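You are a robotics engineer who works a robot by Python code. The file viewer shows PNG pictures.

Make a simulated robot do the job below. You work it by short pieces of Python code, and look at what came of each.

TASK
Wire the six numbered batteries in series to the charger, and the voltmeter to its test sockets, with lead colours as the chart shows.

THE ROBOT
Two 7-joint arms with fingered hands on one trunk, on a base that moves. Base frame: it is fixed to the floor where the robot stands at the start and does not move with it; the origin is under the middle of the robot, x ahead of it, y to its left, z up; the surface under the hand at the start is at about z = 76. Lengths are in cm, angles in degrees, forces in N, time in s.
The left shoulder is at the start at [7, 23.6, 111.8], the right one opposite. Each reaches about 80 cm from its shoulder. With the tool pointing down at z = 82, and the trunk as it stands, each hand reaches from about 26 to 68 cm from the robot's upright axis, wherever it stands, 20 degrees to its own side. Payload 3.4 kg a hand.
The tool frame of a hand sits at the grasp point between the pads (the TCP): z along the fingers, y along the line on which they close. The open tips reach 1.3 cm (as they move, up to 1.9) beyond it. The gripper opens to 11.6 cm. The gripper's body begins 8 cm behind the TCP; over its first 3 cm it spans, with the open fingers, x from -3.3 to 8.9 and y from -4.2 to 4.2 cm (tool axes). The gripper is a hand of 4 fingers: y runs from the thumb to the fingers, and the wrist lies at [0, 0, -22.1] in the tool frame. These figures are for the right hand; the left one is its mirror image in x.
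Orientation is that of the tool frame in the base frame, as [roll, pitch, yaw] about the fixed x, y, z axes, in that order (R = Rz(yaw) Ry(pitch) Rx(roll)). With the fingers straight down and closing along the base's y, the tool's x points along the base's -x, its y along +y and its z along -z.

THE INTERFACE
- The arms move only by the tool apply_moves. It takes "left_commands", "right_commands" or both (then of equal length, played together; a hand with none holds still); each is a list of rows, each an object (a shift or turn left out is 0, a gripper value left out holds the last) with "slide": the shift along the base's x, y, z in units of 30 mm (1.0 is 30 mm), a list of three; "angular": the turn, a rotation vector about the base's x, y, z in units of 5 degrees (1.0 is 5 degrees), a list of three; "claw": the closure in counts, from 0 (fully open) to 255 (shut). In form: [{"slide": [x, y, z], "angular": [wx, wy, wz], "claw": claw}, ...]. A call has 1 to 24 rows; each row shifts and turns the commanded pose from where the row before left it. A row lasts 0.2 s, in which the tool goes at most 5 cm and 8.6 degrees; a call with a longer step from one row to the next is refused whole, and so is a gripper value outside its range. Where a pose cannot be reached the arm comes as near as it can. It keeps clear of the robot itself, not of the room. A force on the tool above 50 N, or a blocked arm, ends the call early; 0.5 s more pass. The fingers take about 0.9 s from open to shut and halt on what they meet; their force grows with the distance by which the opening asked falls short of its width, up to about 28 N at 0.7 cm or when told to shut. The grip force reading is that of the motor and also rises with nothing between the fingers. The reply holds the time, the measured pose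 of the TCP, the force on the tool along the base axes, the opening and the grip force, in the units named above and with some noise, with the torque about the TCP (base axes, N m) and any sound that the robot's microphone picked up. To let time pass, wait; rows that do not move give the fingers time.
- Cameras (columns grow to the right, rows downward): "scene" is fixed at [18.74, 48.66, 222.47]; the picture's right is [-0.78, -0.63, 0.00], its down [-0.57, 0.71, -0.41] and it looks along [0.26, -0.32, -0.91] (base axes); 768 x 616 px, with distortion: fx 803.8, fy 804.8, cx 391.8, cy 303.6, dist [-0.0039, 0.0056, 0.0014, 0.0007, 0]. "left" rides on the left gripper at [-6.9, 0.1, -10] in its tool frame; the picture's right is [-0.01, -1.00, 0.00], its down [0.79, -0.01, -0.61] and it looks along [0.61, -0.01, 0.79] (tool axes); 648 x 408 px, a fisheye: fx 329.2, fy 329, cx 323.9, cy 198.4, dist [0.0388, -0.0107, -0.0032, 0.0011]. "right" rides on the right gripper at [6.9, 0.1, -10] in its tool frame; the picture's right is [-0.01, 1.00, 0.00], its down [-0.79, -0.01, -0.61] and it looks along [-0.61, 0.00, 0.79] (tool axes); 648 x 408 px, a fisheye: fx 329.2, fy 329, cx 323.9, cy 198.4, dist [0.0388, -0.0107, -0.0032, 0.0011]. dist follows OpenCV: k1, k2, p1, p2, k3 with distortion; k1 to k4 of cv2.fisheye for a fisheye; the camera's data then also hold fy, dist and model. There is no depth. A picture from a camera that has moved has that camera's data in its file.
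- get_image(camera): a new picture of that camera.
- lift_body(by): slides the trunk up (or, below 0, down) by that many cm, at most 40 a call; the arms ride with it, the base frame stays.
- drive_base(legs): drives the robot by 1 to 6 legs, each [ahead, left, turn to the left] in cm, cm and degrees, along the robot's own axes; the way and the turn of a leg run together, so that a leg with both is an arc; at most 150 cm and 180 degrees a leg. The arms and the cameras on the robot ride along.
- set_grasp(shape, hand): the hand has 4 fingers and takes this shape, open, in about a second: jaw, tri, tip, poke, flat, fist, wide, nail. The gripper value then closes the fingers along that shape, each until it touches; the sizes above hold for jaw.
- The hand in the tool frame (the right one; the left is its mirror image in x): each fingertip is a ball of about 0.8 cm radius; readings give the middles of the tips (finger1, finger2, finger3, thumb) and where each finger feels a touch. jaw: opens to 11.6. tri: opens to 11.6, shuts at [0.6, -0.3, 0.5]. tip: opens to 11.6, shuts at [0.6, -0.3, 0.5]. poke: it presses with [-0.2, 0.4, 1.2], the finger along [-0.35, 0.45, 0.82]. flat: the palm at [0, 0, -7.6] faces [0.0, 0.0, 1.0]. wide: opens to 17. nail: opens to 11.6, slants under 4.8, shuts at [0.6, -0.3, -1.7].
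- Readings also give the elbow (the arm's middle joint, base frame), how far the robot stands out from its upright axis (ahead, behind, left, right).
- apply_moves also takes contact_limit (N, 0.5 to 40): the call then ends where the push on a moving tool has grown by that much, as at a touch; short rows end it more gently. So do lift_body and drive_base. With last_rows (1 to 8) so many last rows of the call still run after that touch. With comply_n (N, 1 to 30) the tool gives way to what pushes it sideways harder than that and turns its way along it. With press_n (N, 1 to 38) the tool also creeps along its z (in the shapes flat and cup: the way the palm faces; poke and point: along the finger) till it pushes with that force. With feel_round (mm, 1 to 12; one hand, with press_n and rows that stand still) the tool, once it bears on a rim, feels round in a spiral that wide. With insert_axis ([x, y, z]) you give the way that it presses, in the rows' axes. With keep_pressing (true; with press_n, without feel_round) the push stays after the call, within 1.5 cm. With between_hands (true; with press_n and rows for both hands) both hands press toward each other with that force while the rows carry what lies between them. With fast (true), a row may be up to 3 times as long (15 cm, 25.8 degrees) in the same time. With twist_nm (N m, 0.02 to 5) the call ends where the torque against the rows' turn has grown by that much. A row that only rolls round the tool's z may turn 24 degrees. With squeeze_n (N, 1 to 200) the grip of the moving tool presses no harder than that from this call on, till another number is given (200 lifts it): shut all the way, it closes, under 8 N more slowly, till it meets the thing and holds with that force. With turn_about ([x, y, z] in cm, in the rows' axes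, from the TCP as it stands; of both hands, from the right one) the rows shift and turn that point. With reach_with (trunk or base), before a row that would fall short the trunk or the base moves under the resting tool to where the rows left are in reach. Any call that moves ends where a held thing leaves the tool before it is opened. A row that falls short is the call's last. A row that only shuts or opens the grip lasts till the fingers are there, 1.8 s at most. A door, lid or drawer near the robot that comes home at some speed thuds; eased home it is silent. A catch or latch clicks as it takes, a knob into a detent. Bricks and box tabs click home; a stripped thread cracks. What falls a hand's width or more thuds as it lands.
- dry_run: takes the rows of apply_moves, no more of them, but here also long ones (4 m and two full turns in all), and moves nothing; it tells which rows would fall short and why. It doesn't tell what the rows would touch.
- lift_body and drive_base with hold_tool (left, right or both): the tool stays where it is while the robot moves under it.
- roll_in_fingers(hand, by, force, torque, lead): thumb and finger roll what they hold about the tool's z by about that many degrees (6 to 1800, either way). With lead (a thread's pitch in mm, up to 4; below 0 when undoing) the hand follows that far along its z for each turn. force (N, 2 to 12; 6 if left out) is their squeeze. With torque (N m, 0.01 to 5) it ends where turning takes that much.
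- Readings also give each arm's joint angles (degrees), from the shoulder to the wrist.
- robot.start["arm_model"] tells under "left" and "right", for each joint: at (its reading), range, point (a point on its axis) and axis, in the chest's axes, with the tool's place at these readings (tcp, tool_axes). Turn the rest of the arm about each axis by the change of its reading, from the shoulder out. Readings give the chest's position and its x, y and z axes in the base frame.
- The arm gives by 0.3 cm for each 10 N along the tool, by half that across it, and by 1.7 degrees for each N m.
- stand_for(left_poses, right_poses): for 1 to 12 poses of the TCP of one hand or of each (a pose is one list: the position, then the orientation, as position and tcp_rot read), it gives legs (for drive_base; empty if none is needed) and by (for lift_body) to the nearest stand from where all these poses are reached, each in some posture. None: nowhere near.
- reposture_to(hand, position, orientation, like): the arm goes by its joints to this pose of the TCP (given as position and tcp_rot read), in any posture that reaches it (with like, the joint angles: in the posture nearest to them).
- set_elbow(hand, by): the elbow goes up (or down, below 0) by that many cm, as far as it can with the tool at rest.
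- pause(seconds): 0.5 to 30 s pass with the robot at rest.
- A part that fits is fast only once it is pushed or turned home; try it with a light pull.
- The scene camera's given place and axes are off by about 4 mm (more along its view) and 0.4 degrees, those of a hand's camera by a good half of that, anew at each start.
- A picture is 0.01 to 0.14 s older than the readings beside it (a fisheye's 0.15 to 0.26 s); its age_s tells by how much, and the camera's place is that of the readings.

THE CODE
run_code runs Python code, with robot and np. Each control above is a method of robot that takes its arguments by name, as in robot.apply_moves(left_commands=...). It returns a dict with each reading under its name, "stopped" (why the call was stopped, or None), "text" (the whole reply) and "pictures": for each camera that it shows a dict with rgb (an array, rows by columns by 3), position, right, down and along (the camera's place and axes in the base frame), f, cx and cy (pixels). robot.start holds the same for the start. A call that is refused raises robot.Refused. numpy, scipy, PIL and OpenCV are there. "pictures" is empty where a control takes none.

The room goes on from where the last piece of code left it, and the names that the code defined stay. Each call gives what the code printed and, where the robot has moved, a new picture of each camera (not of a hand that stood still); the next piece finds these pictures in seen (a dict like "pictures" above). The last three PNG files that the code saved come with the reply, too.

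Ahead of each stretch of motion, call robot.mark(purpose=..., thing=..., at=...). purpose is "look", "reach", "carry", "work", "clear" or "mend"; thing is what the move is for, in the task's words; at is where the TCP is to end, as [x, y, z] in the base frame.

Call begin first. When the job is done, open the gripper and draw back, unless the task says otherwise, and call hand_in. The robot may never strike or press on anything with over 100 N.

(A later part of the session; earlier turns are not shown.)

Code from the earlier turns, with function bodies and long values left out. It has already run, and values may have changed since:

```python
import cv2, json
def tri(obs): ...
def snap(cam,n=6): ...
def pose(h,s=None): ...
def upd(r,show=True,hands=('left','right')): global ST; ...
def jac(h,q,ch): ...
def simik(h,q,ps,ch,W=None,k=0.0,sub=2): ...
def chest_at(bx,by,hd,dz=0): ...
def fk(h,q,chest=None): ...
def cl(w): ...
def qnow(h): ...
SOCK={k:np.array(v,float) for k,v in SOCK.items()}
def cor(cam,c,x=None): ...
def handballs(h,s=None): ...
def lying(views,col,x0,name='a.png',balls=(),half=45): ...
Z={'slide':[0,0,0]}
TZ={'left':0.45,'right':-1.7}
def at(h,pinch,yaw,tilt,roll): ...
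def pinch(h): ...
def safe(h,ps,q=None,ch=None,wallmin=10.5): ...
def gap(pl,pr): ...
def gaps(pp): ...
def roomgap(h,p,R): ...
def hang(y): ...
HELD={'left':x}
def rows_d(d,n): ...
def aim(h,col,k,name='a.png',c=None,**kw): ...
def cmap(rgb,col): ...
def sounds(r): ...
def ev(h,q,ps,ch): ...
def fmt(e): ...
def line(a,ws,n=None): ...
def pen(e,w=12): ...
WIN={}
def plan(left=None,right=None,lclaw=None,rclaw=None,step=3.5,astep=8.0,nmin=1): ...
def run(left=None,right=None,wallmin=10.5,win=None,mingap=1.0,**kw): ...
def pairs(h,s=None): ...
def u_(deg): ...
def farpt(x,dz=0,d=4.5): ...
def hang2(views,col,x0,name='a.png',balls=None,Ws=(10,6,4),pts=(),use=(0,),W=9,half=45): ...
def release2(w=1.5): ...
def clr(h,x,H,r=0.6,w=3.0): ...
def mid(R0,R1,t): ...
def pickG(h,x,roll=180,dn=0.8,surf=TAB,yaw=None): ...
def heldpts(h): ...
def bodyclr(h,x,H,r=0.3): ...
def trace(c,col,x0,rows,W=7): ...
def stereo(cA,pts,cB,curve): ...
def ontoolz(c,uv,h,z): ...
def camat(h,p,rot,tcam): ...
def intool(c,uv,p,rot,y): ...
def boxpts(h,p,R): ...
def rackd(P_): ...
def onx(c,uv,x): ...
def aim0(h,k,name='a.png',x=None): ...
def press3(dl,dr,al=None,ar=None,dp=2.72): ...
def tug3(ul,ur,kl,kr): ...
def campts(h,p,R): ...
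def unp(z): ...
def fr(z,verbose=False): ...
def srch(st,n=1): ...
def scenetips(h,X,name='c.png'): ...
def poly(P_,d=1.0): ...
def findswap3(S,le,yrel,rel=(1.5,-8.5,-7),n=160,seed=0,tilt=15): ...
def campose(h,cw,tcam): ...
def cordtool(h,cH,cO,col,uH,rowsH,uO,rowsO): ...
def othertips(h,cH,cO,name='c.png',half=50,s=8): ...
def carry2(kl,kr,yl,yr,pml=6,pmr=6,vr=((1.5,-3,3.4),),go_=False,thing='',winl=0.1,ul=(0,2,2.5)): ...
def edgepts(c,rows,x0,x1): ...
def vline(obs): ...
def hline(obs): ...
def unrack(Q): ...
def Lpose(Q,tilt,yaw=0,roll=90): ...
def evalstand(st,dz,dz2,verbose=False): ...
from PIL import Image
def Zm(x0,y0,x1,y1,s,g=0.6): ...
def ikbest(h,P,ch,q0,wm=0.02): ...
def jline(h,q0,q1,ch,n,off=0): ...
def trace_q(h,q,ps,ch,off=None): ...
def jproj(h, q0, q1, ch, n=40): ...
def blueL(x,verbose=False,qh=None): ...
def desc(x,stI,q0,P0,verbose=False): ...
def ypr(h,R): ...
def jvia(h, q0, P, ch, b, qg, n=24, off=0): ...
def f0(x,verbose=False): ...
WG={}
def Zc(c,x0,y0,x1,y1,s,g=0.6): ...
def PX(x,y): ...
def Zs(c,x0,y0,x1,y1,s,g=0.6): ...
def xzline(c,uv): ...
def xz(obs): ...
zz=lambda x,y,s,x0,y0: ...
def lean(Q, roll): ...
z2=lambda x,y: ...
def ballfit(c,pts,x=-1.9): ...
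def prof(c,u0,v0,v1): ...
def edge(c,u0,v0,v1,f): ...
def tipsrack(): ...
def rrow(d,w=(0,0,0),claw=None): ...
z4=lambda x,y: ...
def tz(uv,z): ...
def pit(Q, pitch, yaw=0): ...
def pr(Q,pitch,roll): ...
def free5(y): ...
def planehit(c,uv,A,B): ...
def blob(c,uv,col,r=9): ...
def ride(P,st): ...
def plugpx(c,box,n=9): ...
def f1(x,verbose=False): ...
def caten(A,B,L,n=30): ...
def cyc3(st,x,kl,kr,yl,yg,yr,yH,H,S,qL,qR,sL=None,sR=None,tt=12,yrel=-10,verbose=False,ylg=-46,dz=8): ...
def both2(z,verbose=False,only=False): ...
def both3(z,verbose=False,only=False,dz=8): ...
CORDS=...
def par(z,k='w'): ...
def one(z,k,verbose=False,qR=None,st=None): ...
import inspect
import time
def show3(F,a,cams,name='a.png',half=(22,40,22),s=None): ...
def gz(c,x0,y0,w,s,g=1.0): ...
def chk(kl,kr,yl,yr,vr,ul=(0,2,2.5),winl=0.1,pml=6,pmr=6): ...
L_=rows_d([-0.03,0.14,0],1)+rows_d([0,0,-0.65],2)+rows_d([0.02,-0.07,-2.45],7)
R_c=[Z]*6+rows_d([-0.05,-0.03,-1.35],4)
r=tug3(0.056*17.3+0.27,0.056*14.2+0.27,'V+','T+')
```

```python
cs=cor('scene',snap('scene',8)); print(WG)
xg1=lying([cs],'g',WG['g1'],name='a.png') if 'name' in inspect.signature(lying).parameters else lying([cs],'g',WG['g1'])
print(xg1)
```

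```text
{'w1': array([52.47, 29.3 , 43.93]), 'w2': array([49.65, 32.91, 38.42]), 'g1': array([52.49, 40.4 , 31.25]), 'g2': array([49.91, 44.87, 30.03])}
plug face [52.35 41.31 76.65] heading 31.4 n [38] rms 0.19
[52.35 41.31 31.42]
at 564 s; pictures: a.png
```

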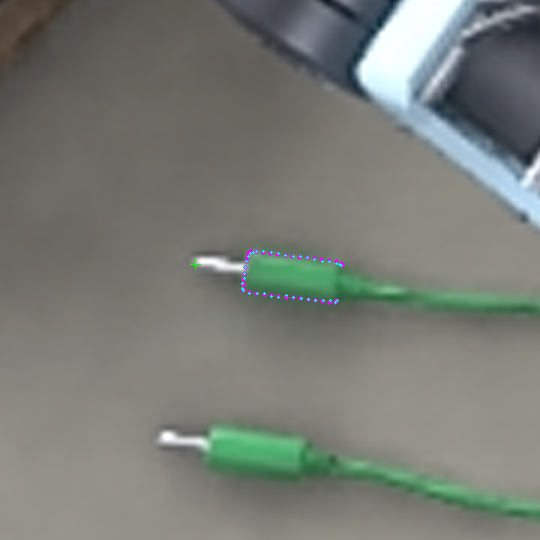

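```python
xg=np.array(xg1); WG['g1']=xg
pR,RR=pose('right'); pL,RL=pose('left'); ch=chest_at(5.29,56.98,-15.4,8)
TZ['right']=-1.55
hov=at('right',farpt(xg,9),xg[2]-2,10,180)
def retreat_plan(v2,t2,v3,t3):
    Wr=[(pR-RR[:,2]*3.5+[0,0.1,0],RR),(pR-RR[:,2]*8+[0,0.9,1.0],mid(RR,hov[1],0.04)),at('right',v2,12,t2,180),at('right',v3,22,t3,180),hov]
    Wl=[(pL-RL[:,2]*4+[0,0,0.3],RL),at('left',[66.5,54.5,92],-50,90,180)]
    return Wl,Wr
Wl,Wr=retreat_plan([58,35.5,92],68,[52.5,37.5,90],38)
win={'left':(0,0.5)}
WIN.update(win); out,pp,n=plan(Wl,Wr,step=3,astep=8); WIN.clear()
print(n,gaps(pp).round(1)); safe('left',pp['left']); safe('right',pp['right'])
print([clr('right',x,CORDS,0.5,w=1.8) for x in pp['right']]); print([round(roomgap('right',*x),1) for x in pp['right']]); print([round(roomgap('left',*x),1) for x in pp['left']])
print(fmt(ev('right',qnow('right'),pp['right'],ch)))
o=simik('right',qnow('right'),pp['right'],ch,sub=1)
for x in o: print(x[0].round(),x[1].round())
```

```text
13 [ 1.3  3.4  4.6  5.9  7.7  9.6 10.5 11.2 11.2 11.2 11.3 11.3 11.2  9.9]
 left q [  59   54  -98   95  -87  -33 -113] elb [ 38.  94. 111.] elb zmin 109 wall(elb,wrist) 126.7 107.6 wrist zmin 92 margin 42 err 0.0 dq 7
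 right q [ 38  17 -50  94  39 -96  97] elb [ 22.  22. 101.] elb zmin 94 wall(elb,wrist) 60.4 75.4 wrist zmin 92 margin 18 err 0.0 dq 13
[0.8, 0.9, -0.1, 1.7, 4.1, 6.0, 7.0, 7.8, 8.5, 9.2, 9.7, 10.3, 11.1, 11.9]
[0.5, 0.8, 2.4, 3.6, 4.5, 6.3, 7.3, 8.1, 8.8, 9.0, 9.0, 8.8, 8.4, 8.2]
[0.3, 0.7, 1.0, 1.8, 2.6, 3.5, 4.7, 6.0, 6.0, 6.0, 6.0, 6.0, 6.0, 6.0]
q [ 39  18 -51  94  41 -96  97] elb [ 22.  21. 100.] zmin 94 wall 59.6 margin 19 err 0.0 dq 13
[ 24.  -5. -18.  63. -13.   0. 103.] [20. 32. 96.]
[ 18.  -1. -21.  76. -12.  -6. 105.] [17. 31. 95.]
[ 13.   4. -24.  87.  -9. -15. 106.] [14. 29. 94.]
[ 14.  14. -30.  97.   0. -27. 107.] [13. 25. 94.]
[ 15.  21. -33. 106.  10. -38. 107.] [12. 22. 95.]
[ 17.  24. -35. 109.  16. -47. 106.] [13. 20. 96.]
[ 21.  26. -37. 110.  22. -55. 104.] [14. 19. 97.]
[ 24.  26. -39. 110.  27. -64. 102.] [15. 19. 98.]
[ 27.  25. -40. 109.  31. -72. 101.] [16. 19. 98.]
[ 30.  24. -42. 106.  34. -79. 100.] [18. 19. 99.]
[ 33.  22. -45. 103.  36. -86.  99.] [19. 20. 99.]
[ 36.  19. -47.  99.  38. -91.  98.] [ 21.  21. 100.]
[ 39.  16. -50.  93.  39. -97.  96.] [ 22.  22. 100.]
at 564 s; pictures: none, as the robot has not moved
```

```python
Wr=[(pR-RR[:,2]*2.8+[0,0.45,0.1],RR),(pR-RR[:,2]*7.5+[0,1.9,1.2],mid(RR,hov[1],0.04)),at('right',[58,36.5,92],12,68,180),at('right',[52.5,38,90],22,38,180),hov]
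Wl=[(pL-RL[:,2]*4+[0,0,0.3],RL),at('left',[66.5,54.5,92],-50,90,180)]
win={'left':(0,0.45)}
WIN.update(win); out,pp,n=plan(Wl,Wr,step=2.6,astep=8); WIN.clear()
print(n,gaps(pp).round(1)); print([clr('right',x,CORDS,0.5,w=1.6) for x in pp['right']])
WP=np.array([SOCK['T+']+[0,0,z] for z in np.arange(0,8,0.5)]); print('own plug',[clr('right',x,WP,0.35,w=1.6) for x in pp['right']])
qRh=ev('right',qnow('right'),pp['right'],ch)['q']; qLh=ev('left',qnow('left'),pp['left'],ch)['q']
c,E,o=cyc3((5.29,56.98,-15.4),xg,'V-','T-',-59,36,3.5,25,[57,41.5,89.5],[58,43.4,102],qLh,qRh,sL=Wl[-1],sR=hov,yrel=-10,verbose=True); print(c)
print(robot.start['arm_model']['right'] if False else [j['range'] for j in robot.start['arm_model']['right']['joints']] if 'joints' in robot.start['arm_model']['right'] else robot.start['arm_model']['right'].keys())
```

```text
14 [ 1.3  3.   4.   4.8  6.2  7.9  9.6 10.5 10.5 10.6 10.8 11.  11.1 11.1  9.9]
[0.8, 1.4, 0.7, 1.5, 3.1, 5.1, 6.8, 7.6, 8.3, 8.9, 9.5, 10.0, 10.5, 11.2, 11.9]
own plug [0.4, 1.0, 2.9, 5.2, 7.4, 9.6, 11.8, 12.8, 13.7, 14.6, 15.2, 15.6, 15.9, 16.3, 16.8]
     q [ 39  10 -55  73  36 -91  89] elb [ 23.  25. 100.] zmin 99 wall 62.3 margin 18 err 0.0 dq 10
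     q [  83  -10  -39   46   44 -107   91] elb [ 33.  32. 119.] zmin 100 wall 66.1 margin 3 err 0.0 dq 10
     q [  54   11  -39   75   32 -100  119] elb [ 27.  23. 106.] zmin 106 wall 65.6 margin 5 err 0.0 dq 7
     q [ 42  42 -74  91  46  17  98] elb [ 16.  13. 104.] zmin 100 wall 50.9 margin 18 err 0.0 dq 18
     q [ -7   0 -15 103  33  -8  56] elb [ 6. 33. 92.] zmin 92 wall 56.8 margin 18 err 0.0 dq 19
     q [  49   33  -96   98  -60  -48 -152] elb [ 39.  85. 104.] zmin 104 wall 128.4 margin 17 err 0.0 dq 11
     q [  73   49  -98  117  -30  -28 -172] elb [ 42.  91. 114.] zmin 106 wall 130.3 margin 0 err 0.0 dq 9
     q [  38   51  -77   94 -118  -25  -96] elb [ 35.  93. 105.] zmin 103 wall 128.8 margin 9 err 0.0 dq 31
104.98023898889079
dict_keys(['at', 'range', 'point', 'axis', 'slides', 'tcp', 'tool_axes'])
at 564 s; pictures: none, as the robot has not moved
```

```python
def swivel(h,q,P,ch,amt):
    q=np.array(q,float); nv0=None
    n=int(abs(amt)/3)+1
    for i in range(n):
        nv=np.linalg.svd(jac(h,q,ch)[3])[2][-1]
        if nv0 is None:
            if fk(h,q+nv,ch)[2][3][2]<fk(h,q,ch)[2][3][2]: nv=-nv
        elif nv@nv0<0: nv=-nv
        nv0=nv; q=q+nv*amt/n; q=simik(h,q,[P,P],ch,sub=1)[-1][0]
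    return q
st=(5.29,56.98,-15.4)
PR_=fk('right',qRh,ch)[:2]; PL_=fk('left',qLh,ch)[:2]
for am in (0,20,40,60):
    q1=swivel('right',qRh,PR_,ch,am); q2=swivel('left',qLh,PL_,ch,am-10)
    print(am,q1.round(),fk('right',q1,ch)[2][3].round(),q2.round(),fk('left',q2,ch)[2][3].round())
    c,E,o=cyc3(st,xg,'V-','T-',-59,36,3.5,25,[57,41.5,89.5],[58,43.4,102],q2,q1,sL=Wl[-1],sR=hov,yrel=-10,verbose=True); print(c)
```

```text
0 [ 38.  17. -48.  94.  39. -97.  95.] [ 21.  22. 100.] [  53.   54.  -91.   96.  -89.  -30. -115.] [ 38.  94. 109.]
     q [ 39  10 -55  73  36 -91  89] elb [ 23.  25. 100.] zmin 99 wall 62.3 margin 18 err 0.0 dq 10
     q [  83  -10  -39   46   44 -107   91] elb [ 33.  32. 119.] zmin 100 wall 66.1 margin 3 err 0.0 dq 10
     q [  54   11  -39   75   32 -100  119] elb [ 27.  23. 106.] zmin 106 wall 65.6 margin 5 err 0.0 dq 7
     q [ 42  42 -74  91  46  17  98] elb [ 16.  13. 104.] zmin 100 wall 50.9 margin 18 err 0.0 dq 18
     q [ -7   0 -15 103  33  -8  56] elb [ 6. 33. 92.] zmin 92 wall 56.8 margin 18 err 0.0 dq 19
     q [  44   33  -90   98  -62  -45 -155] elb [ 38.  85. 102.] zmin 102 wall 128.8 margin 14 err 0.0 dq 12
     q [  73   49  -98  117  -30  -29 -172] elb [ 42.  91. 114.] zmin 104 wall 130.6 margin 0 err 0.0 dq 13
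     q [  38   51  -77   94 -118  -25  -97] elb [ 36.  93. 105.] zmin 103 wall 128.8 margin 9 err 0.0 dq 31
104.15112207317469
20 [ 46.  23. -59.  94.  48. -91. 102.] [ 23.  19. 103.] [  64.   53. -105.   96.  -83.  -36. -114.] [ 40.  93. 111.]
     q [ 46  13 -66  73  46 -86  95] elb [ 24.  23. 102.] zmin 102 wall 59.1 margin 24 err 0.0 dq 10
     q [  86   -7  -50   46   56 -103   94] elb [ 33.  30. 120.] zmin 102 wall 63.7 margin 8 err 0.0 dq 10
     q [ 60  17 -51  75  44 -95 125] elb [ 28.  20. 108.] zmin 108 wall 63.0 margin 10 err 0.0 dq 7
     q [ 33  39 -62  91  19  13 119] elb [ 15.  14. 101.] zmin 101 wall 51.5 margin 24 err 0.0 dq 13
     q [ -5   5 -18 103   0  -7  93] elb [ 6. 31. 92.] zmin 92 wall 57.9 margin 22 err 0.0 dq 12
     q [  54   32 -103   98  -58  -52 -149] elb [ 41.  84. 105.] zmin 105 wall 127.9 margin 19 err 0.0 dq 10
     q [  78   48 -103  117  -32  -30 -167] elb [ 42.  90. 115.] zmin 107 wall 129.8 margin 5 err 0.0 dq 8
     q [  47   52  -89   94 -109  -30 -101] elb [ 37.  93. 107.] zmin 105 wall 128.7 margin 15 err 0.0 dq 23
41.35161577813617
40 [ 56.  27. -71.  94.  57. -84. 107.] [ 24.  17. 106.] [  75.   50. -119.   96.  -78.  -43. -112.] [ 41.  92. 114.]
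     q [ 53  16 -78  73  56 -81  99] elb [ 26.  22. 104.] zmin 104 wall 56.8 margin 30 err 0.0 dq 10
     q [ 90  -4 -60  46  68 -99  96] elb [ 33.  29. 122.] zmin 105 wall 62.0 margin 14 err 0.0 dq 10
     q [ 68  21 -64  75  55 -89 130] elb [ 28.  18. 111.] zmin 111 wall 61.0 margin 15 err 0.0 dq 7
     q [ 27  36 -54  91  -7  13 140] elb [ 14.  15. 100.] zmin 100 wall 49.8 margin 28 err 0.0 dq 13
     q [ -4   9 -21 103 -25  -7 122] elb [ 6. 29. 93.] zmin 93 wall 58.7 margin 23 err 0.0 dq 11
     q [  64   29 -114   98  -53  -58 -144] elb [ 42.  83. 108.] zmin 108 wall 126.5 margin 24 err 0.0 dq 9
     q [  89   46 -115  117  -37  -34 -156] elb [ 43.  89. 118.] zmin 110 wall 128.5 margin 16 err 0.0 dq 7
     q [  62   50 -109   94  -97  -38 -104] elb [ 40.  92. 110.] zmin 108 wall 127.8 margin 25 err 0.0 dq 15
4.6647214176356e-06
60 [ 66.  28. -84.  94.  65. -77. 111.] [ 25.  16. 110.] [  85.   46. -133.   96.  -72.  -50. -110.] [ 43.  90. 116.]
     q [ 61  17 -90  73  65 -75 102] elb [ 27.  21. 107.] zmin 107 wall 55.6 margin 36 err 0.0 dq 10
     q [ 95  -2 -71  46  79 -95  97] elb [ 33.  29. 123.] zmin 108 wall 61.1 margin 20 err 0.0 dq 10
     q [ 76  24 -78  75  66 -83 134] elb [ 28.  17. 114.] zmin 114 wall 59.9 margin 20 err 0.0 dq 7
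     q [ 22  33 -46  91 -33  14 161] elb [13. 17. 98.] zmin 98 wall 48.9 margin 6 err 0.0 dq 14
     q [ -1  16 -27 103 -51 -12 154] elb [ 6. 26. 93.] zmin 93 wall 59.5 margin 13 err 0.0 dq 11
     q [  72   25 -124   98  -49  -64 -138] elb [ 44.  81. 110.] zmin 110 wall 124.5 margin 14 err 0.0 dq 8
     q [  99   42 -126  117  -39  -39 -146] elb [ 44.  88. 122.] zmin 113 wall 126.5 margin 21 err 0.0 dq 8
     q [  74   46 -125   94  -88  -46 -105] elb [ 42.  90. 113.] zmin 111 wall 126.3 margin 22 err 0.0 dq 12
16.892136903358477
at 564 s; pictures: none, as the robot has not moved
```

```python
from scipy.optimize import minimize
qR0=qnow('right'); qL0=qnow('left'); print(qR0,qL0)
qRt=swivel('right',qRh,PR_,ch,42); qLt=swivel('left',qLh,PL_,ch,30)
def mkR(z):
    return [(pR-RR[:,2]*2.8+[0,0.45,0.1],RR),at('right',np.array([65.0,36.4,90.6]),3+z[0]*3,88+z[1]*3,180+z[2]*3),at('right',np.array([58,36.5,92])+z[3:6]*2,12+z[6]*8,68+z[7]*8,180+z[8]*8),at('right',np.array([52.5,38,90])+z[9:12]*2,22+z[12]*8,38+z[13]*8,180+z[14]*8),hov]
def cR_(z):
    e=ev('right',qR0,line((pR,RR),mkR(z)),ch); return np.sum((e['q']-qRt)**2)/30+pen(e)+np.sum(z**2)+max(0,e['dq']-16)
t0=time.time(); s=minimize(cR_,np.zeros(15),method='L-BFGS-B',options=dict(maxiter=8,eps=0.05)); zR=s.x; print(s.fun,zR.round(1),time.time()-t0)
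print(fmt(ev('right',qR0,line((pR,RR),mkR(zR)),ch)),qRt.round())
```

```text
[ 31.   -8.2 -14.5  51.2 -12.8   5.4 101.8] [  65.6   24.3 -106.3   56.7 -101.2  -28.6  -85.5]
3.783446831106613 [ 0.4  0.3  0.   0.2 -0.4 -0.2  1.5  0.5 -0.1  0.1 -0.2  0.   0.7 -0.  -0.2] 8.00326943397522
q [ 55  26 -71  94  57 -84 107] elb [ 24.  17. 106.] zmin 94 wall 53.6 margin 19 err 0.0 dq 15 [ 57.  27. -73.  94.  58. -83. 108.]
at 564 s; pictures: none, as the robot has not moved
```

```python
def mkL(z):
    return [(pL-RL[:,2]*4+[0,0,0.3],RL),at('left',np.array([68.8,50.8,90])+z[0:3]*[1,1,1],-53+z[3]*6,90+z[4]*6,180+z[5]*6),at('left',np.array([64,54.5,93])+z[6:9]*2,-48+z[9]*5,90+z[10]*5,180+z[11]*5)]
Hg=np.array([57,41.5,89.5])
def endL(z):
    e=ev('left',qL0,line((pL,RL),mkL(z)),ch); e2=ev('left',e['q'],line(mkL(z)[-1],[at('left',Hg-u_(-46)*9,-46,90,180),at('left',Hg,-46,90,180)]),ch); return e,e2
for z in (np.zeros(12),):
    e,e2=endL(z); print(fmt(e)); print(fmt(e2))
qLg=np.array([64,29,-114,98,-53,-58,-144.])
def cL_(z):
    e,e2=endL(z); return np.sum((e2['q']-qLg)**2)/30+pen(e)+pen(e2)+np.sum(z**2)
s=minimize(cL_,np.zeros(12),method='L-BFGS-B',options=dict(maxiter=8,eps=0.05)); zL=s.x; print(s.fun,zL.round(1))
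e,e2=endL(zL); print(fmt(e)); print(fmt(e2))
```

```text
q [  55   57  -95  104  -77  -35 -127] elb [ 38.  95. 110.] zmin 109 wall 127.7 margin 40 err 0.0 dq 11
q [  48   33  -95   98  -60  -48 -152] elb [ 39.  85. 103.] zmin 103 wall 128.5 margin 18 err 0.0 dq 8
15.27519110489503 [-0.   0.  -0.  -0.3  0.1  0.   0.7 -0.1  0.9 -1.8 -3.   0.5]
q [  74   60 -103  104  -65  -10 -126] elb [ 39.  95. 115.] zmin 109 wall 127.7 margin 40 err 0.0 dq 22
q [  61   30 -110   98  -55  -56 -146] elb [ 42.  83. 107.] zmin 107 wall 127.0 margin 24 err 0.0 dq 12
at 564 s; pictures: none, as the robot has not moved
```

```python
Wr=mkR(zR); Wl=mkL(zL); win={'left':(0,0.6)}
WIN.update(win); out,pp,n=plan(Wl,Wr,step=2.6,astep=8); WIN.clear()
print(n,gaps(pp).round(1)); print([clr('right',x,CORDS,0.5,w=1.6) for x in pp['right']]); safe('left',pp['left']); safe('right',pp['right'])
print([round(roomgap('right',*x),1) for x in pp['right']]); print([round(roomgap('left',*x),1) for x in pp['left']])
WPl=np.array([SOCK['V+']+[0,0,z] for z in np.arange(0,8,0.5)]); print('own plug',[clr('right',x,WP,0.35,w=1.6) for x in pp['right']],[clr('left',x,WPl,0.35,w=1.6) for x in pp['left']])
```

```text
15 [ 1.3  3.   3.6  4.4  5.9  7.9  9.6 11.2 11.6 12.  11.7 11.6 11.6 11.7 10.8 10.1]
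[0.8, 1.4, 0.8, 1.6, 2.8, 3.5, 4.4, 5.4, 6.3, 7.2, 8.0, 8.8, 9.5, 10.2, 11.0, 11.9]
 left q [  74   60 -102  104  -69  -10 -122] elb [ 39.  96. 115.] elb zmin 109 wall(elb,wrist) 126.4 107.6 wrist zmin 92 margin 40 err 0.0 dq 14
 right q [ 54  26 -69  94  55 -85 107] elb [ 24.  18. 106.] elb zmin 94 wall(elb,wrist) 54.3 71.7 wrist zmin 92 margin 17 err 0.0 dq 13
[0.5, 0.8, 2.0, 2.9, 3.5, 4.1, 5.0, 6.1, 6.8, 7.6, 8.6, 8.8, 8.9, 8.5, 8.2, 8.2]
[0.3, 0.7, 0.9, 1.5, 2.1, 2.8, 4.1, 5.5, 7.0, 8.5, 8.5, 8.5, 8.5, 8.5, 8.5, 8.5]
own plug [0.4, 1.0, 3.0, 5.3, 7.2, 8.7, 10.2, 11.6, 12.4, 13.2, 13.9, 14.3, 14.8, 15.5, 16.1, 16.8] [0.3, 1.0, 2.5, 4.1, 5.7, 7.2, 8.5, 9.7, 11.0, 12.5, 12.5, 12.5, 12.5, 12.5, 12.5, 12.5]
at 564 s; pictures: none, as the robot has not moved
```

```python
robot.mark(purpose='clear',thing='white lead',at=Wl[-1][0].round(1).tolist())
r=release2(1.5); HELD.clear(); print(sounds(r))
robot.mark(purpose='reach',thing='green lead',at=hov[0].round(1).tolist())
r=run(Wl,Wr,win=win,step=2.6,astep=8,rclaw=lambda s:cl(1.5+0.5*min(1,max(0,s*3-1))),lclaw=lambda s:cl(1.5+1.3*min(1,max(0,s*4-1))),still=2,mingap=0.8)
print(sounds(r)); COL='g'
cR=cor('right',snap('right',6)); cs=cor('scene',snap('scene',6)); xg=lying([cR],'g',xg,balls=handballs('right'))
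```

```text
[]
 left q [  74   60 -102  104  -70  -10 -121] elb [ 39.  96. 115.] elb zmin 109 wall(elb,wrist) 126.3 107.5 wrist zmin 92 margin 40 err 0.0 dq 14
 right q [ 54  26 -70  94  55 -85 107] elb [ 24.  18. 106.] elb zmin 94 wall(elb,wrist) 54.2 71.6 wrist zmin 92 margin 17 err 0.0 dq 13
 rows 15 hand gap 1.3
t 569.8 stopped: None
  left p [65.58, 54.58, 96.73] rot [-171.8, 74.9, 131.7] F [0.4, 0.9, -0.7] T [-0.03, 0.0, -0.02] w 2.76 gf 0.1
     q [72.4, 60.1, -100.6, 103.5, -70.1, -9.5, -121.5] elb [38.61, 95.66, 114.67] tips [[-1.87, 2.17, 0.48], [1.93, 2.08, 0.48], [1.89, -2.22, 0.53], [-1.91, -2.19, 0.49]]
  right p [50.48, 40.17, 84.67] rot [-179.8, -10.0, 29.0] F [0.4, -0.2, 0.1] T [0.01, 0.04, -0.01] w 2.03 gf 0.1
     q [53.5, 25.3, -69.4, 93.6, 54.9, -84.9, 106.8] elb [23.83, 18.2, 105.53] tips [[1.86, 1.83, -1.74], [-1.87, 1.7, -1.64], [-1.94, -1.8, -1.7], [1.8, -1.81, -1.77]]
    left_mean force: [0.0, 0.14, -0.22]
    right_mean force: [-0.17, -0.11, -0.47]
    left joints allow a turn about the tool's z of: [60.0, -360.0]
    right joints allow a turn about the tool's z of: [100.0, -290.0]
    stands out: [62.6, 26.3, 52.9, 39.9]
    chest position: [5.39, 57.12, 120.42]
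[]
plug face [52.41 41.27 76.65] heading 30.1 n [36] rms 0.44
at 570 s; pictures: scene, right, left, a.png
```

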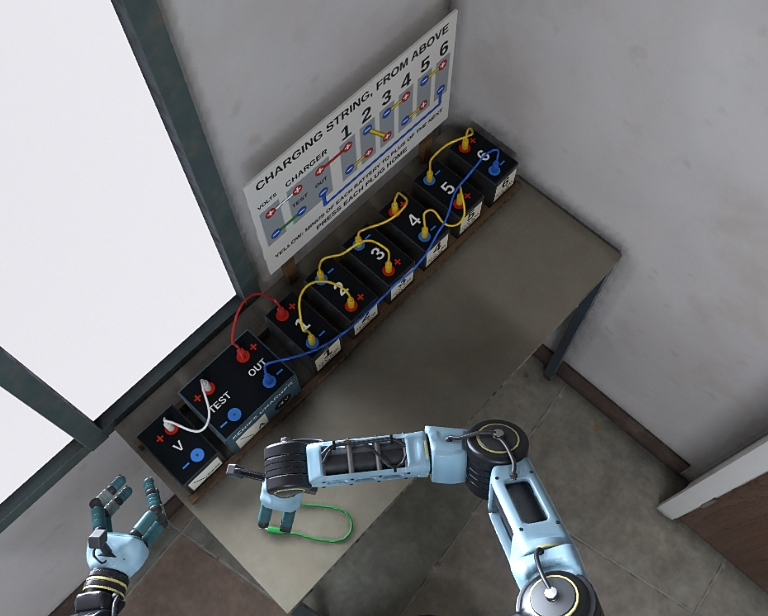

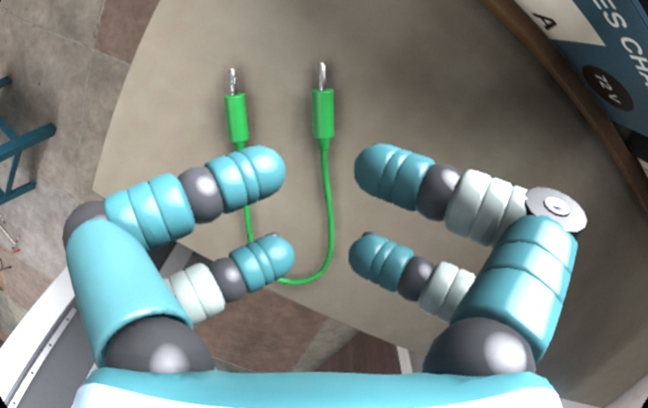

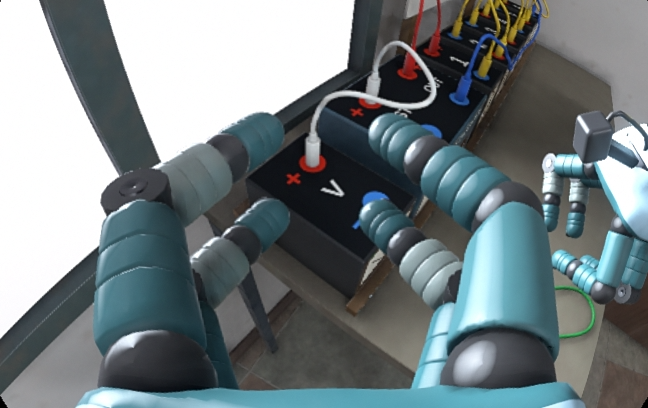

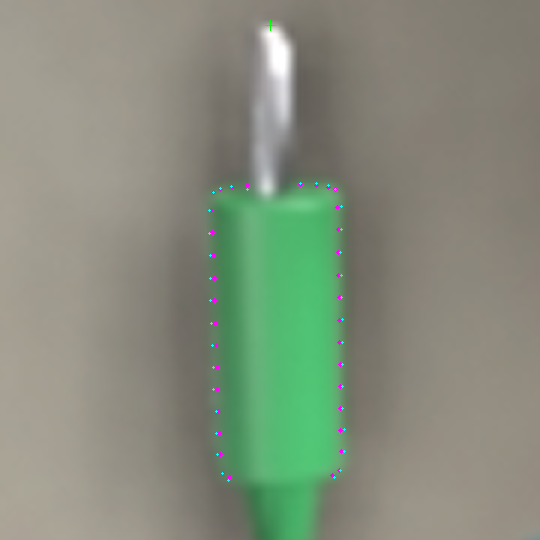

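```python
robot.mark(purpose='reach',thing='green lead, plug 1',at=at('right',farpt(xg,0.05,4.9),xg[2],0,180)[0].round(1).tolist())
r=pickG('right',xg,dn=1.1)
print(pairs('right'))
```

```text
on table z [49.63, 39.49, 75.22] [0.25, -0.24, 0.69] [[1.92, 1.61, -0.8], None, None, None]
on table z [49.64, 39.52, 75.2] [-0.21, -0.5, 3.59] [[1.76, 1.59, -0.74], [-1.89, 1.59, -0.78], [-1.93, -1.57, -0.81], [1.77, -1.65, -0.79]]
shut [49.65, 39.51, 75.21] [0.03, 0.25, 4.13] (1.5, 2.47) [[1.92, 0.58, -1.6], [-1.77, 0.32, -0.99], [-1.75, -0.27, -1.01], [1.9, -0.64, -1.62]] [[1.84, 1.32, -1.76], [-1.96, 0.75, -1.73], [-1.93, -0.75, -1.74], [1.89, -1.15, -1.74]]
(1.5, 2.47)
at 575 s; pictures: scene, right
```

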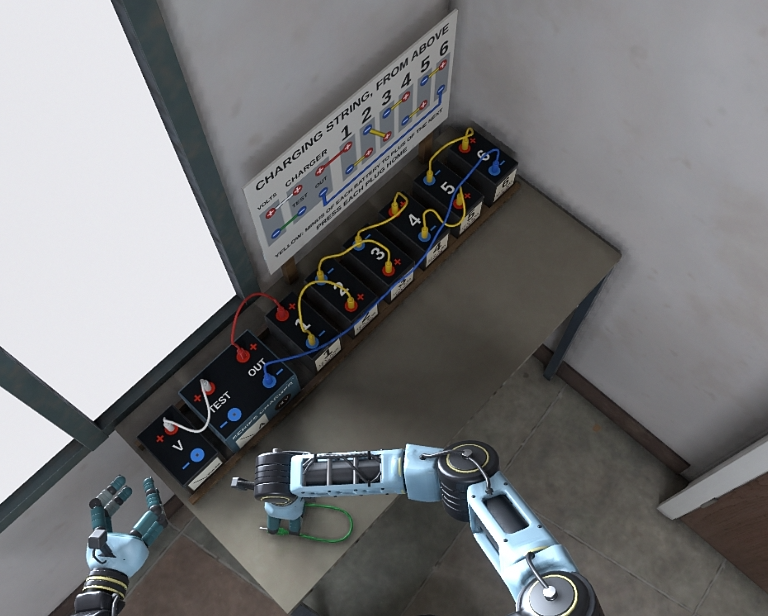

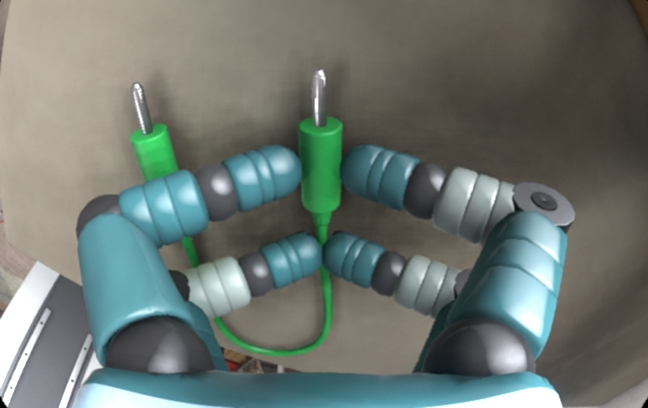

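```python
robot.mark(purpose='carry',thing='green lead',at=(pose('right')[0]+[0,0,3.2]).round(1).tolist())
r=upd(robot.apply_moves(right_commands=rows_d([0,0,3.2],4)+[Z]),False); print(pairs('right'),r['right_touch'],r['right_fingertips'],sounds(r),qnow('right'))
```

```text
(1.5, 2.39) [[1.89, 0.62, -1.72], None, None, [1.93, -0.53, -1.7]] [[1.9, 1.24, -1.79], [-1.96, 0.75, -1.73], [-1.93, -0.75, -1.74], [1.89, -1.15, -1.74]] [] [ 52.7  17.5 -73.8  77.7  54.7 -85.4 101.3]
at 577 s; pictures: scene, right
```

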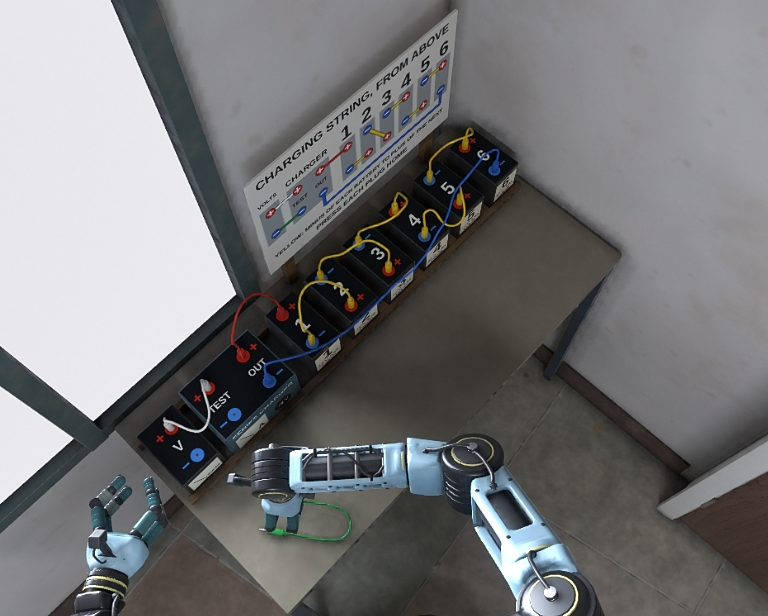

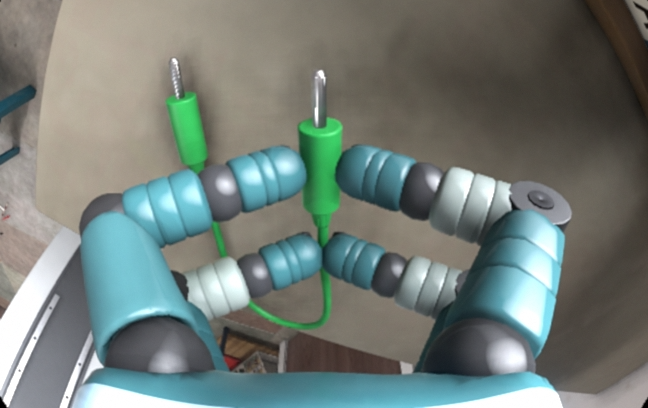

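```python
cL=cor('left',snap('left',6)); cs=cor('scene',snap('scene',6))
Image.fromarray(np.hstack([gz(cL,295,30,150,6),gz(cs,150,360,90,10)])).save('a.png')
```

```text
at 577 s; pictures: a.png
```

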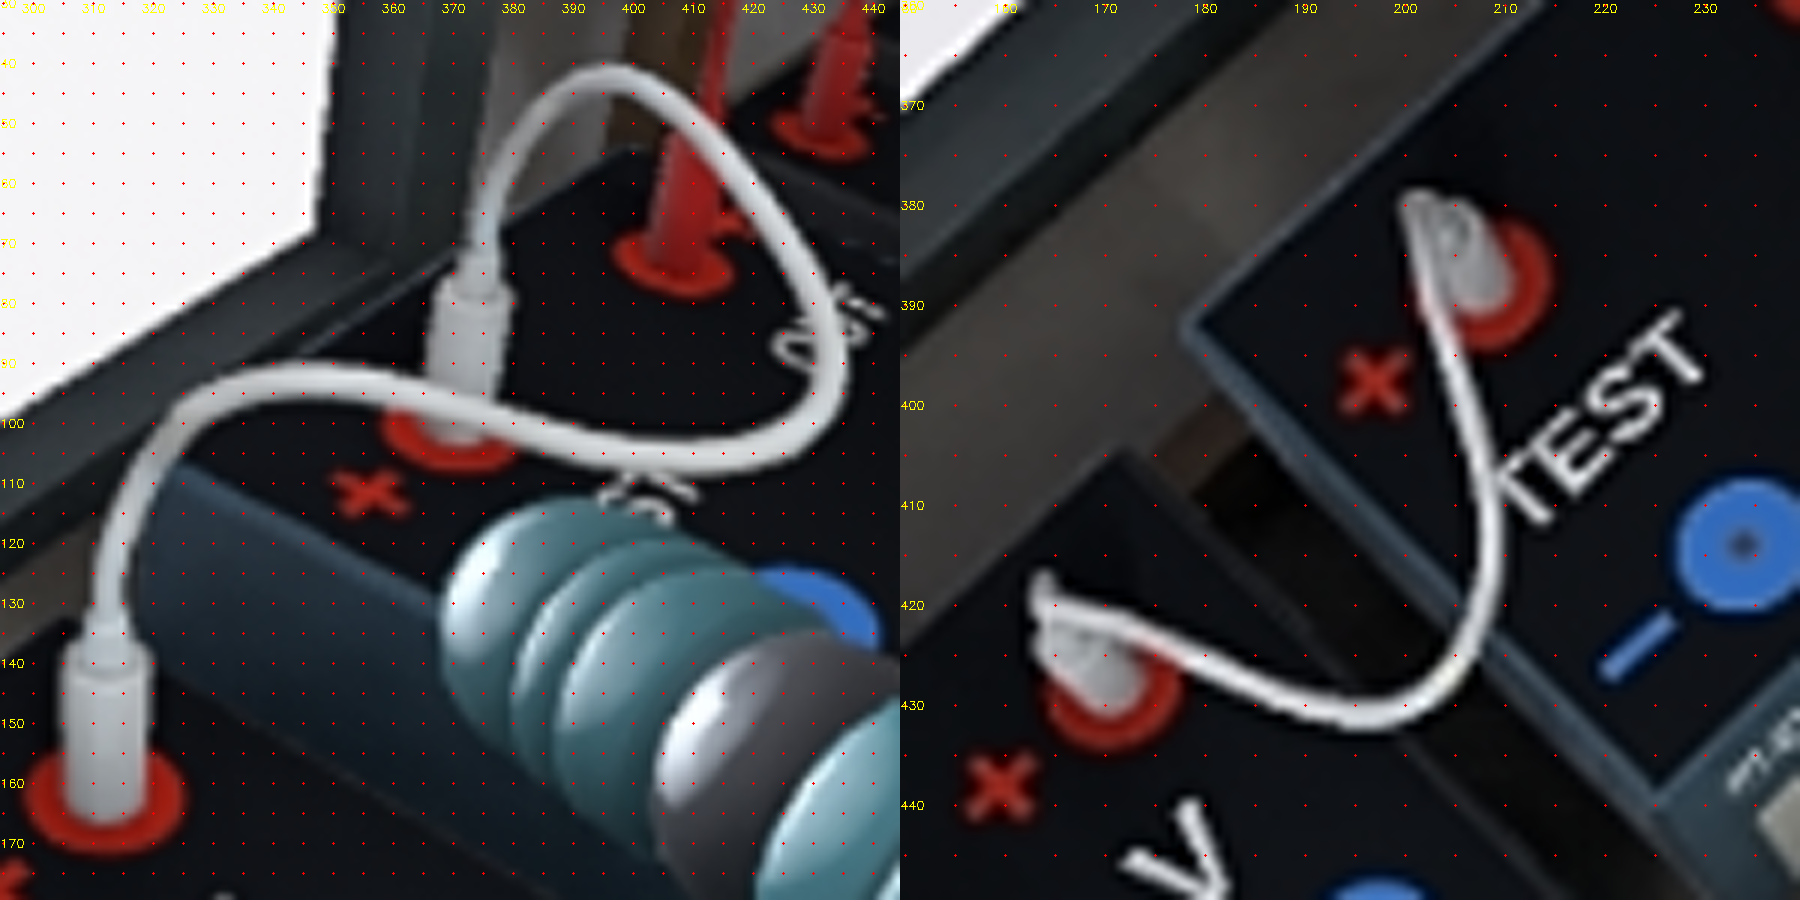

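```python
pl=np.array([[312,130],[316,113],[325,99],[340,93],[360,94],[380,100],[400,105],[420,105],[431,96],[432,85],[426,71],[416,56],[404,44],[394,42],[383,50],[376,63]],float)
ps=np.array([[164,420],[171,422],[180,425.5],[188,429],[196,431],[203,428],[207,421],[208.5,411],[207,402],[204,393],[202,385],[201,380]],float)
P3=stereo(cL,pl[2:14],cs,ps); print(P3.round(1))
```

```text
[[72.4 43.9 91.3  0.1]
 [71.4 43.6 92.2  0. ]
 [74.  34.7 86.3  0. ]
 [71.1 36.3 87.7  0. ]
 [68.7 37.6 89.1  0. ]
 [66.4 39.8 91.4  0. ]
 [65.6 40.9 93.2  0. ]
 [66.1 39.3 93.2  0. ]
 [66.1 42.5 95.7  0. ]
 [66.8 42.9 96.7  0. ]
 [70.  36.1 94.   0. ]
 [71.2 35.3 93.5  0. ]]
at 577 s; pictures: none, as the robot has not moved
```

```python
U=np.array([np.interp(np.arange(0,len(ps)-1+1e-6,0.1),np.arange(len(ps)),ps[:,k]) for k in (0,1)]).T
T=[[tri([(cL,uv),(cs,u)]) for u in U] for uv in pl[2:15]]; C=np.array([[t[1][0] for t in row] for row in T]); X3=np.array([[t[0] for t in row] for row in T])
D=C[0]**2*100; B=[]
for i in range(1,len(C)):
    st_=np.linalg.norm(X3[i][:,None]-X3[i-1][None],axis=2); M=D[None]+0.3*st_**2+np.where(np.arange(len(U))[:,None]>=np.arange(len(U))[None],0,1e6); B.append(M.argmin(1)); D=M.min(1)+C[i]**2*100
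j=D.argmin(); idx=[j]
for b in B[::-1]: j=b[j]; idx.append(j)
idx=idx[::-1]; WC=np.array([X3[i][j] for i,j in enumerate(idx)]); print(np.c_[WC,[C[i][j] for i,j in enumerate(idx)]].round(1))
WCORD=np.vstack([SOCK['V+'],SOCK['V+']+[0,0,4.5],WC,SOCK['T+']+[0,0,4.5],SOCK['T+']])
```

```text
[[72.4 43.9 91.3  0.1]
 [71.4 43.6 92.2  0. ]
 [70.1 43.2 92.5  0. ]
 [68.6 42.7 92.4  0. ]
 [67.3 42.3 92.4  0. ]
 [66.1 41.3 92.4  0. ]
 [65.7 40.4 92.9  0. ]
 [66.1 39.3 93.2  0. ]
 [67.1 38.  93.4  0. ]
 [68.5 36.9 93.8  0. ]
 [70.  36.1 94.   0. ]
 [71.2 35.3 93.5  0. ]
 [72.2 34.9 92.2  0. ]]
at 577 s; pictures: none, as the robot has not moved
```

```python
CORDS0=CORDS.copy(); WCp=poly(WCORD,0.5); CORDS=np.vstack([CORDS0,WCp])
TZ['right']=-1.72
for yl_ in (-50,-55,-59,-65):
    e=at('left',SOCK['V-']+[0,0,3.5],yl_,90,180); print('L',yl_,[clr('left',(e[0]+[0,0,dz],e[1]),WCp,0.22,w=w) for dz,w in ((0,0.2),(0,1.5),(2.3,0.2),(4,0.2))],[ [round(gap(e,at('right',SOCK['T-']+[0,0,3.5],yr_,90,180)),1) for yr_ in (0,4,8,12)]])
for yr_ in (-4,0,4,8,12,16):
    e=at('right',SOCK['T-']+[0,0,3.5],yr_,90,180); print('R',yr_,[clr('right',(e[0]+[0,0,dz],e[1]),WCp,0.22,w=w) for dz,w in ((0,0.2),(0,1.5),(2.3,0.2),(4,0.2))],[bodyclr('right',(e[0]+[0,0,dz],e[1]),CORDS0) for dz in (0,2.3)],[clr('right',(e[0]+[0,0,dz],e[1]),CORDS0,0.5,w=1.5) for dz in (0,2.3)])
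TZ['right']=-1.55
```

```text
L -50 [1.3, 1.3, 1.3, 1.2] [[1.3, 1.7, 2.1, 2.4]]
L -55 [1.3, 1.4, 1.4, 1.3] [[1.3, 1.7, 2.1, 2.5]]
L -59 [1.4, 1.5, 1.5, 1.3] [[1.3, 1.7, 2.1, 2.6]]
L -65 [1.5, 1.5, 1.5, 1.4] [[1.4, 1.8, 2.2, 2.6]]
R -4 [0.3, 0.2, 0.7, 0.4] [1.9, 1.9] [1.7, 1.7]
R 0 [0.6, 0.4, 1.0, 0.6] [1.4, 1.5] [1.2, 1.3]
R 4 [0.8, 0.7, 1.2, 0.9] [1.0, 1.1] [0.8, 0.9]
R 8 [1.1, 0.9, 1.4, 1.1] [0.7, 0.7] [0.5, 0.5]
R 12 [1.3, 1.1, 1.6, 1.3] [0.4, 0.4] [0.2, 0.2]
R 16 [1.5, 1.2, 1.8, 1.5] [0.2, 0.2] [-0.0, 0.0]
at 577 s; pictures: none, as the robot has not moved
```

```python
H=np.array([57,41.5,89.5]); yH=25; P0=pinch('right'); th=xg[2]
top=at('right',H+u_(yH)*4.8+[0,0,21.5],yH,13,180)
Wr=[at('right',P0+[1,1.2,11],th-1,2,180),at('right',P0+[5,3.5,22],th-3,8,180),top]
Wl=[at('left',H-u_(-46)*9,-46,90,180)]
win={'left':(0.6,1)}
WIN.update(win); out,pp,n=plan(Wl,Wr,step=2,astep=3); WIN.clear()
print(n,P0,gaps(pp).round(1)); safe('left',pp['left']); safe('right',pp['right']); print([round(roomgap('left',*x),1) for x in pp['left']])
eR=ev('right',qnow('right'),pp['right'],ch); eL=ev('left',qnow('left'),pp['left'],ch); print(fmt(eR)); print(fmt(eL))
```

```text
22 [48.09 38.67 79.9 ] [10.9 10.8 10.   9.4  9.   8.6  8.1  7.8  7.7  7.7  8.1  7.6  7.2  7.   6.1  6.1  7.3  7.8  9.2 10.7 13.  15.8 18.4]
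 left q [  55   44 -113  114  -64  -61 -149] elb [ 39.  90. 107.] elb zmin 107 wall(elb,wrist) 133.6 107.4 wrist zmin 92 margin 23 err 0.0 dq 8
 right q [ 89  -4 -58  48  64 -99  96] elb [ 33.  30. 121.] elb zmin 105 wall(elb,wrist) 63.0 83.9 wrist zmin 101 margin 12 err 0.0 dq 6
[8.6, 8.6, 8.6, 8.6, 8.6, 8.6, 8.6, 8.6, 8.6, 8.6, 8.6, 8.6, 8.6, 8.6, 8.0, 7.6, 7.3, 7.3, 7.7, 8.6, 9.7, 10.9, 10.8]
q [ 89  -4 -58  47  65 -99  95] elb [ 33.  29. 121.] zmin 105 wall 62.8 margin 12 err 0.0 dq 6
q [  56   43 -114  114  -63  -62 -149] elb [ 40.  89. 107.] zmin 107 wall 132.9 margin 23 err 0.0 dq 7
at 577 s; pictures: none, as the robot has not moved
```

```python
robot.mark(purpose='carry',thing='green lead',at=top[0].round(1).tolist())
r=run(Wl,Wr,win=win,step=2,astep=3,still=2); print(pairs('right'),sounds(r))
time.sleep(2.5)
```

```text
left q [  55   44 -113  114  -64  -61 -149] elb [ 39.  90. 107.] elb zmin 107 wall(elb,wrist) 133.6 107.4 wrist zmin 92 margin 23 err 0.0 dq 8
 right q [ 89  -4 -58  48  64 -99  96] elb [ 33.  30. 121.] elb zmin 105 wall(elb,wrist) 63.0 83.9 wrist zmin 101 margin 12 err 0.0 dq 6
 rows 22 hand gap 6.1
t 582.6 stopped: None
  left p [50.53, 48.43, 91.46] rot [122.6, 89.7, 76.7] F [0.4, -0.1, 0.3] T [-0.04, -0.05, -0.01] w 2.77 gf 0.1
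     q [54.9, 44.1, -112.3, 114.7, -63.6, -60.8, -149.7] elb [38.55, 90.35, 106.93] tips [[-1.87, 2.17, 0.48], [1.93, 2.08, 0.48], [1.89, -2.22, 0.53], [-1.91, -2.19, 0.49]]
  right p [63.38, 44.08, 109.7] rot [-179.9, -13.3, 25.2] F [-0.9, 0.5, -0.7] T [0.01, 0.0, -0.02] w 0.52 gf 4.5
     q [87.7, -2.6, -57.6, 50.7, 64.4, -99.6, 97.0] elb [32.81, 28.84, 120.56] tips [[1.9, 1.24, -1.79], [-1.96, 0.75, -1.73], [-1.93, -0.75, -1.74], [1.89, -1.15, -1.74]]
    left_mean force: [-0.03, 0.03, 0.18]
    right_mean force: [0.49, -0.08, -0.44]
    right_touch: [[1.91, 0.6, -1.59], -, -, [1.91, -0.57, -1.68]]
    left joints allow a turn about the tool's z of: [40.0, -330.0]
    right joints allow a turn about the tool's z of: [80.0, -270.0]
    stands out: [65.4, 26.3, 47.8, 29.7]
    chest position: [5.39, 57.05, 120.18]
(1.5, 2.39) []
at 583 s; pictures: scene, right, left
```

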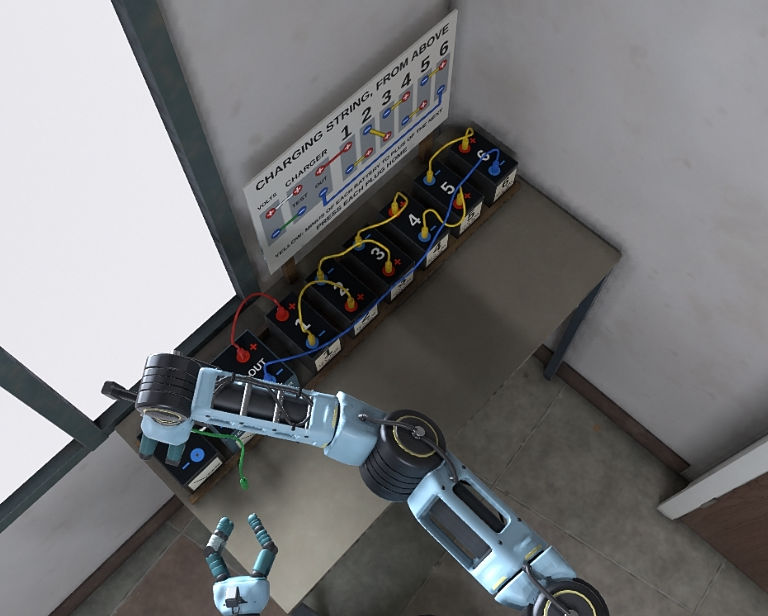

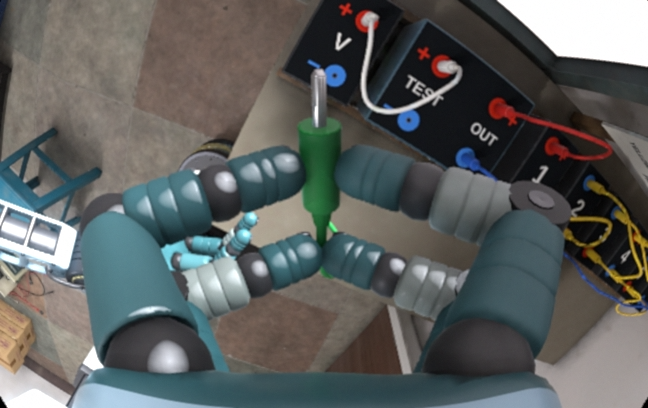

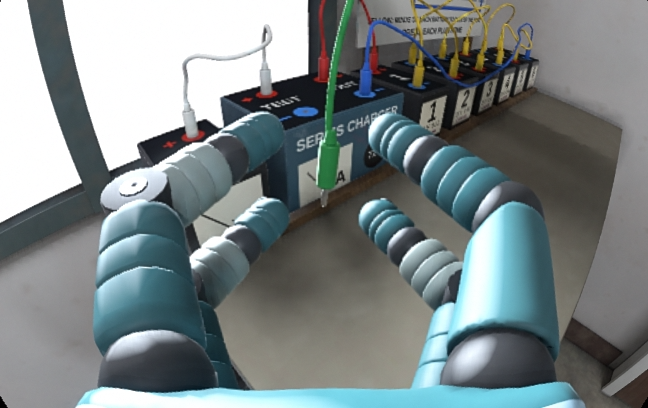

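```python
time.sleep(2.5)
cL=cor('left',snap('left',6)); cs=cor('scene',snap('scene',6))
Fp,e=tri([(cL,np.array([326,186.])),(cs,np.array([244.5,485.]))]); print(Fp,e)
xh=hang2([cL,cs],'g',np.r_[Fp,-8,8],'a.png'); F,a=hang(xh)
```

```text
[55.61 43.02 86.04] [0.13032857391743796, 0.1303285739174352]
hanging face [56.75 43.42 84.97] lean [6.7 8.4] sleeve [56.34 42.9  88.45] n [29, 38] rms 0.73 ['rear -3.0 q 0.02 pin [-2.5 -3. ] q 1.3']
at 586 s; pictures: a.png
```

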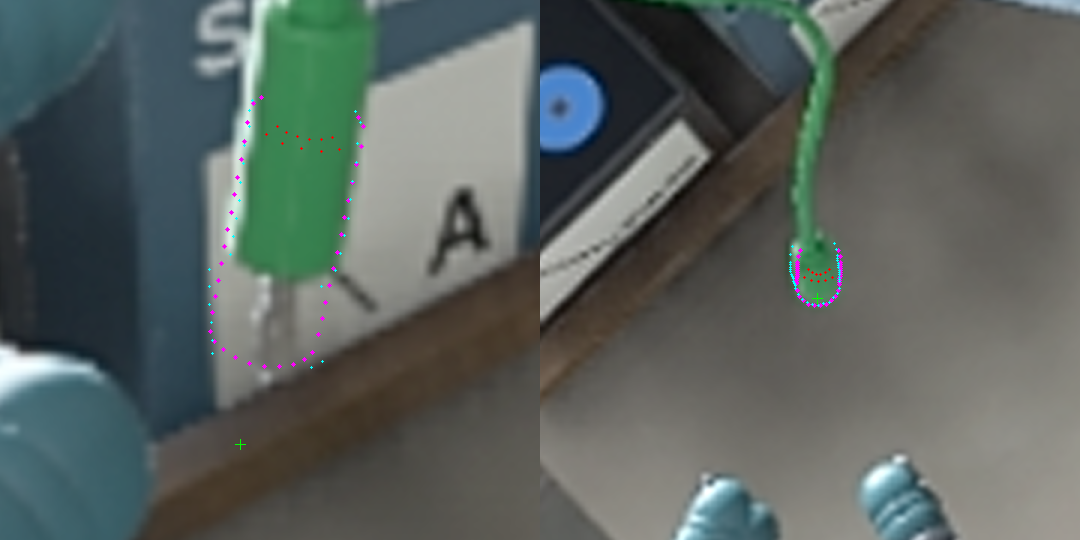

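```python
time.sleep(2.5)
cL=cor('left',snap('left',6)); cs=cor('scene',snap('scene',6))
M=cmap(cL['rgb'],'g'); print(M.min(),M.max())
Image.fromarray(np.hstack([gz(cL,285,125,90,8),cv2.cvtColor(cv2.resize(np.clip((M[125:215,285:375]-M.min())/(M.max()-M.min())*255,0,255).astype(np.uint8),None,fx=8,fy=8),cv2.COLOR_GRAY2RGB),gz(cs,224,455,40,18)])).save('a.png')
```

```text
-118.0 60.0
at 588 s; pictures: none, as the robot has not moved
```

```python
def watch(cam,box,n=6,dt=0.12):
    out=[]
    for i in range(n):
        c=snap(cam,1); M=cmap(c['rgb'],'g')[box[1]:box[3],box[0]:box[2]]; w=np.clip(M-25,0,None); yy,xx=np.mgrid[:w.shape[0],:w.shape[1]]
        out.append([(w*xx).sum()/w.sum()+box[0],(w*yy).sum()/w.sum()+box[1]]); time.sleep(dt)
    return np.array(out).round(1).tolist()
print(watch('left',(295,140,365,215),10))
cL=cor('left',snap('left',4)); cs=cor('scene',snap('scene',4)); M=cmap(cL['rgb'],'g')
im=np.hstack([gz(cL,285,125,90,8),cv2.cvtColor(cv2.resize(np.clip(M[125:215,285:375]*2+100,0,255).astype(np.uint8),None,fx=8,fy=8),cv2.COLOR_GRAY2RGB),gz(cs,224,455,40,18)]); print(im.shape)
Image.fromarray(im).save('b.png')
```

```text
[[313.7, 161.2], [313.7, 161.0], [313.7, 161.2], [313.7, 161.2], [313.7, 161.2], [313.7, 161.2], [313.7, 161.2], [313.7, 161.1], [313.7, 161.2], [313.7, 161.2]]
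(720, 2160, 3)
at 588 s; pictures: none, as the robot has not moved
```

```python
Image.fromarray(im[:,:1440]).save('a.png'); Image.fromarray(im[:,1440:]).save('c.png')
```

```text
at 588 s; pictures: a.png, c.png
```

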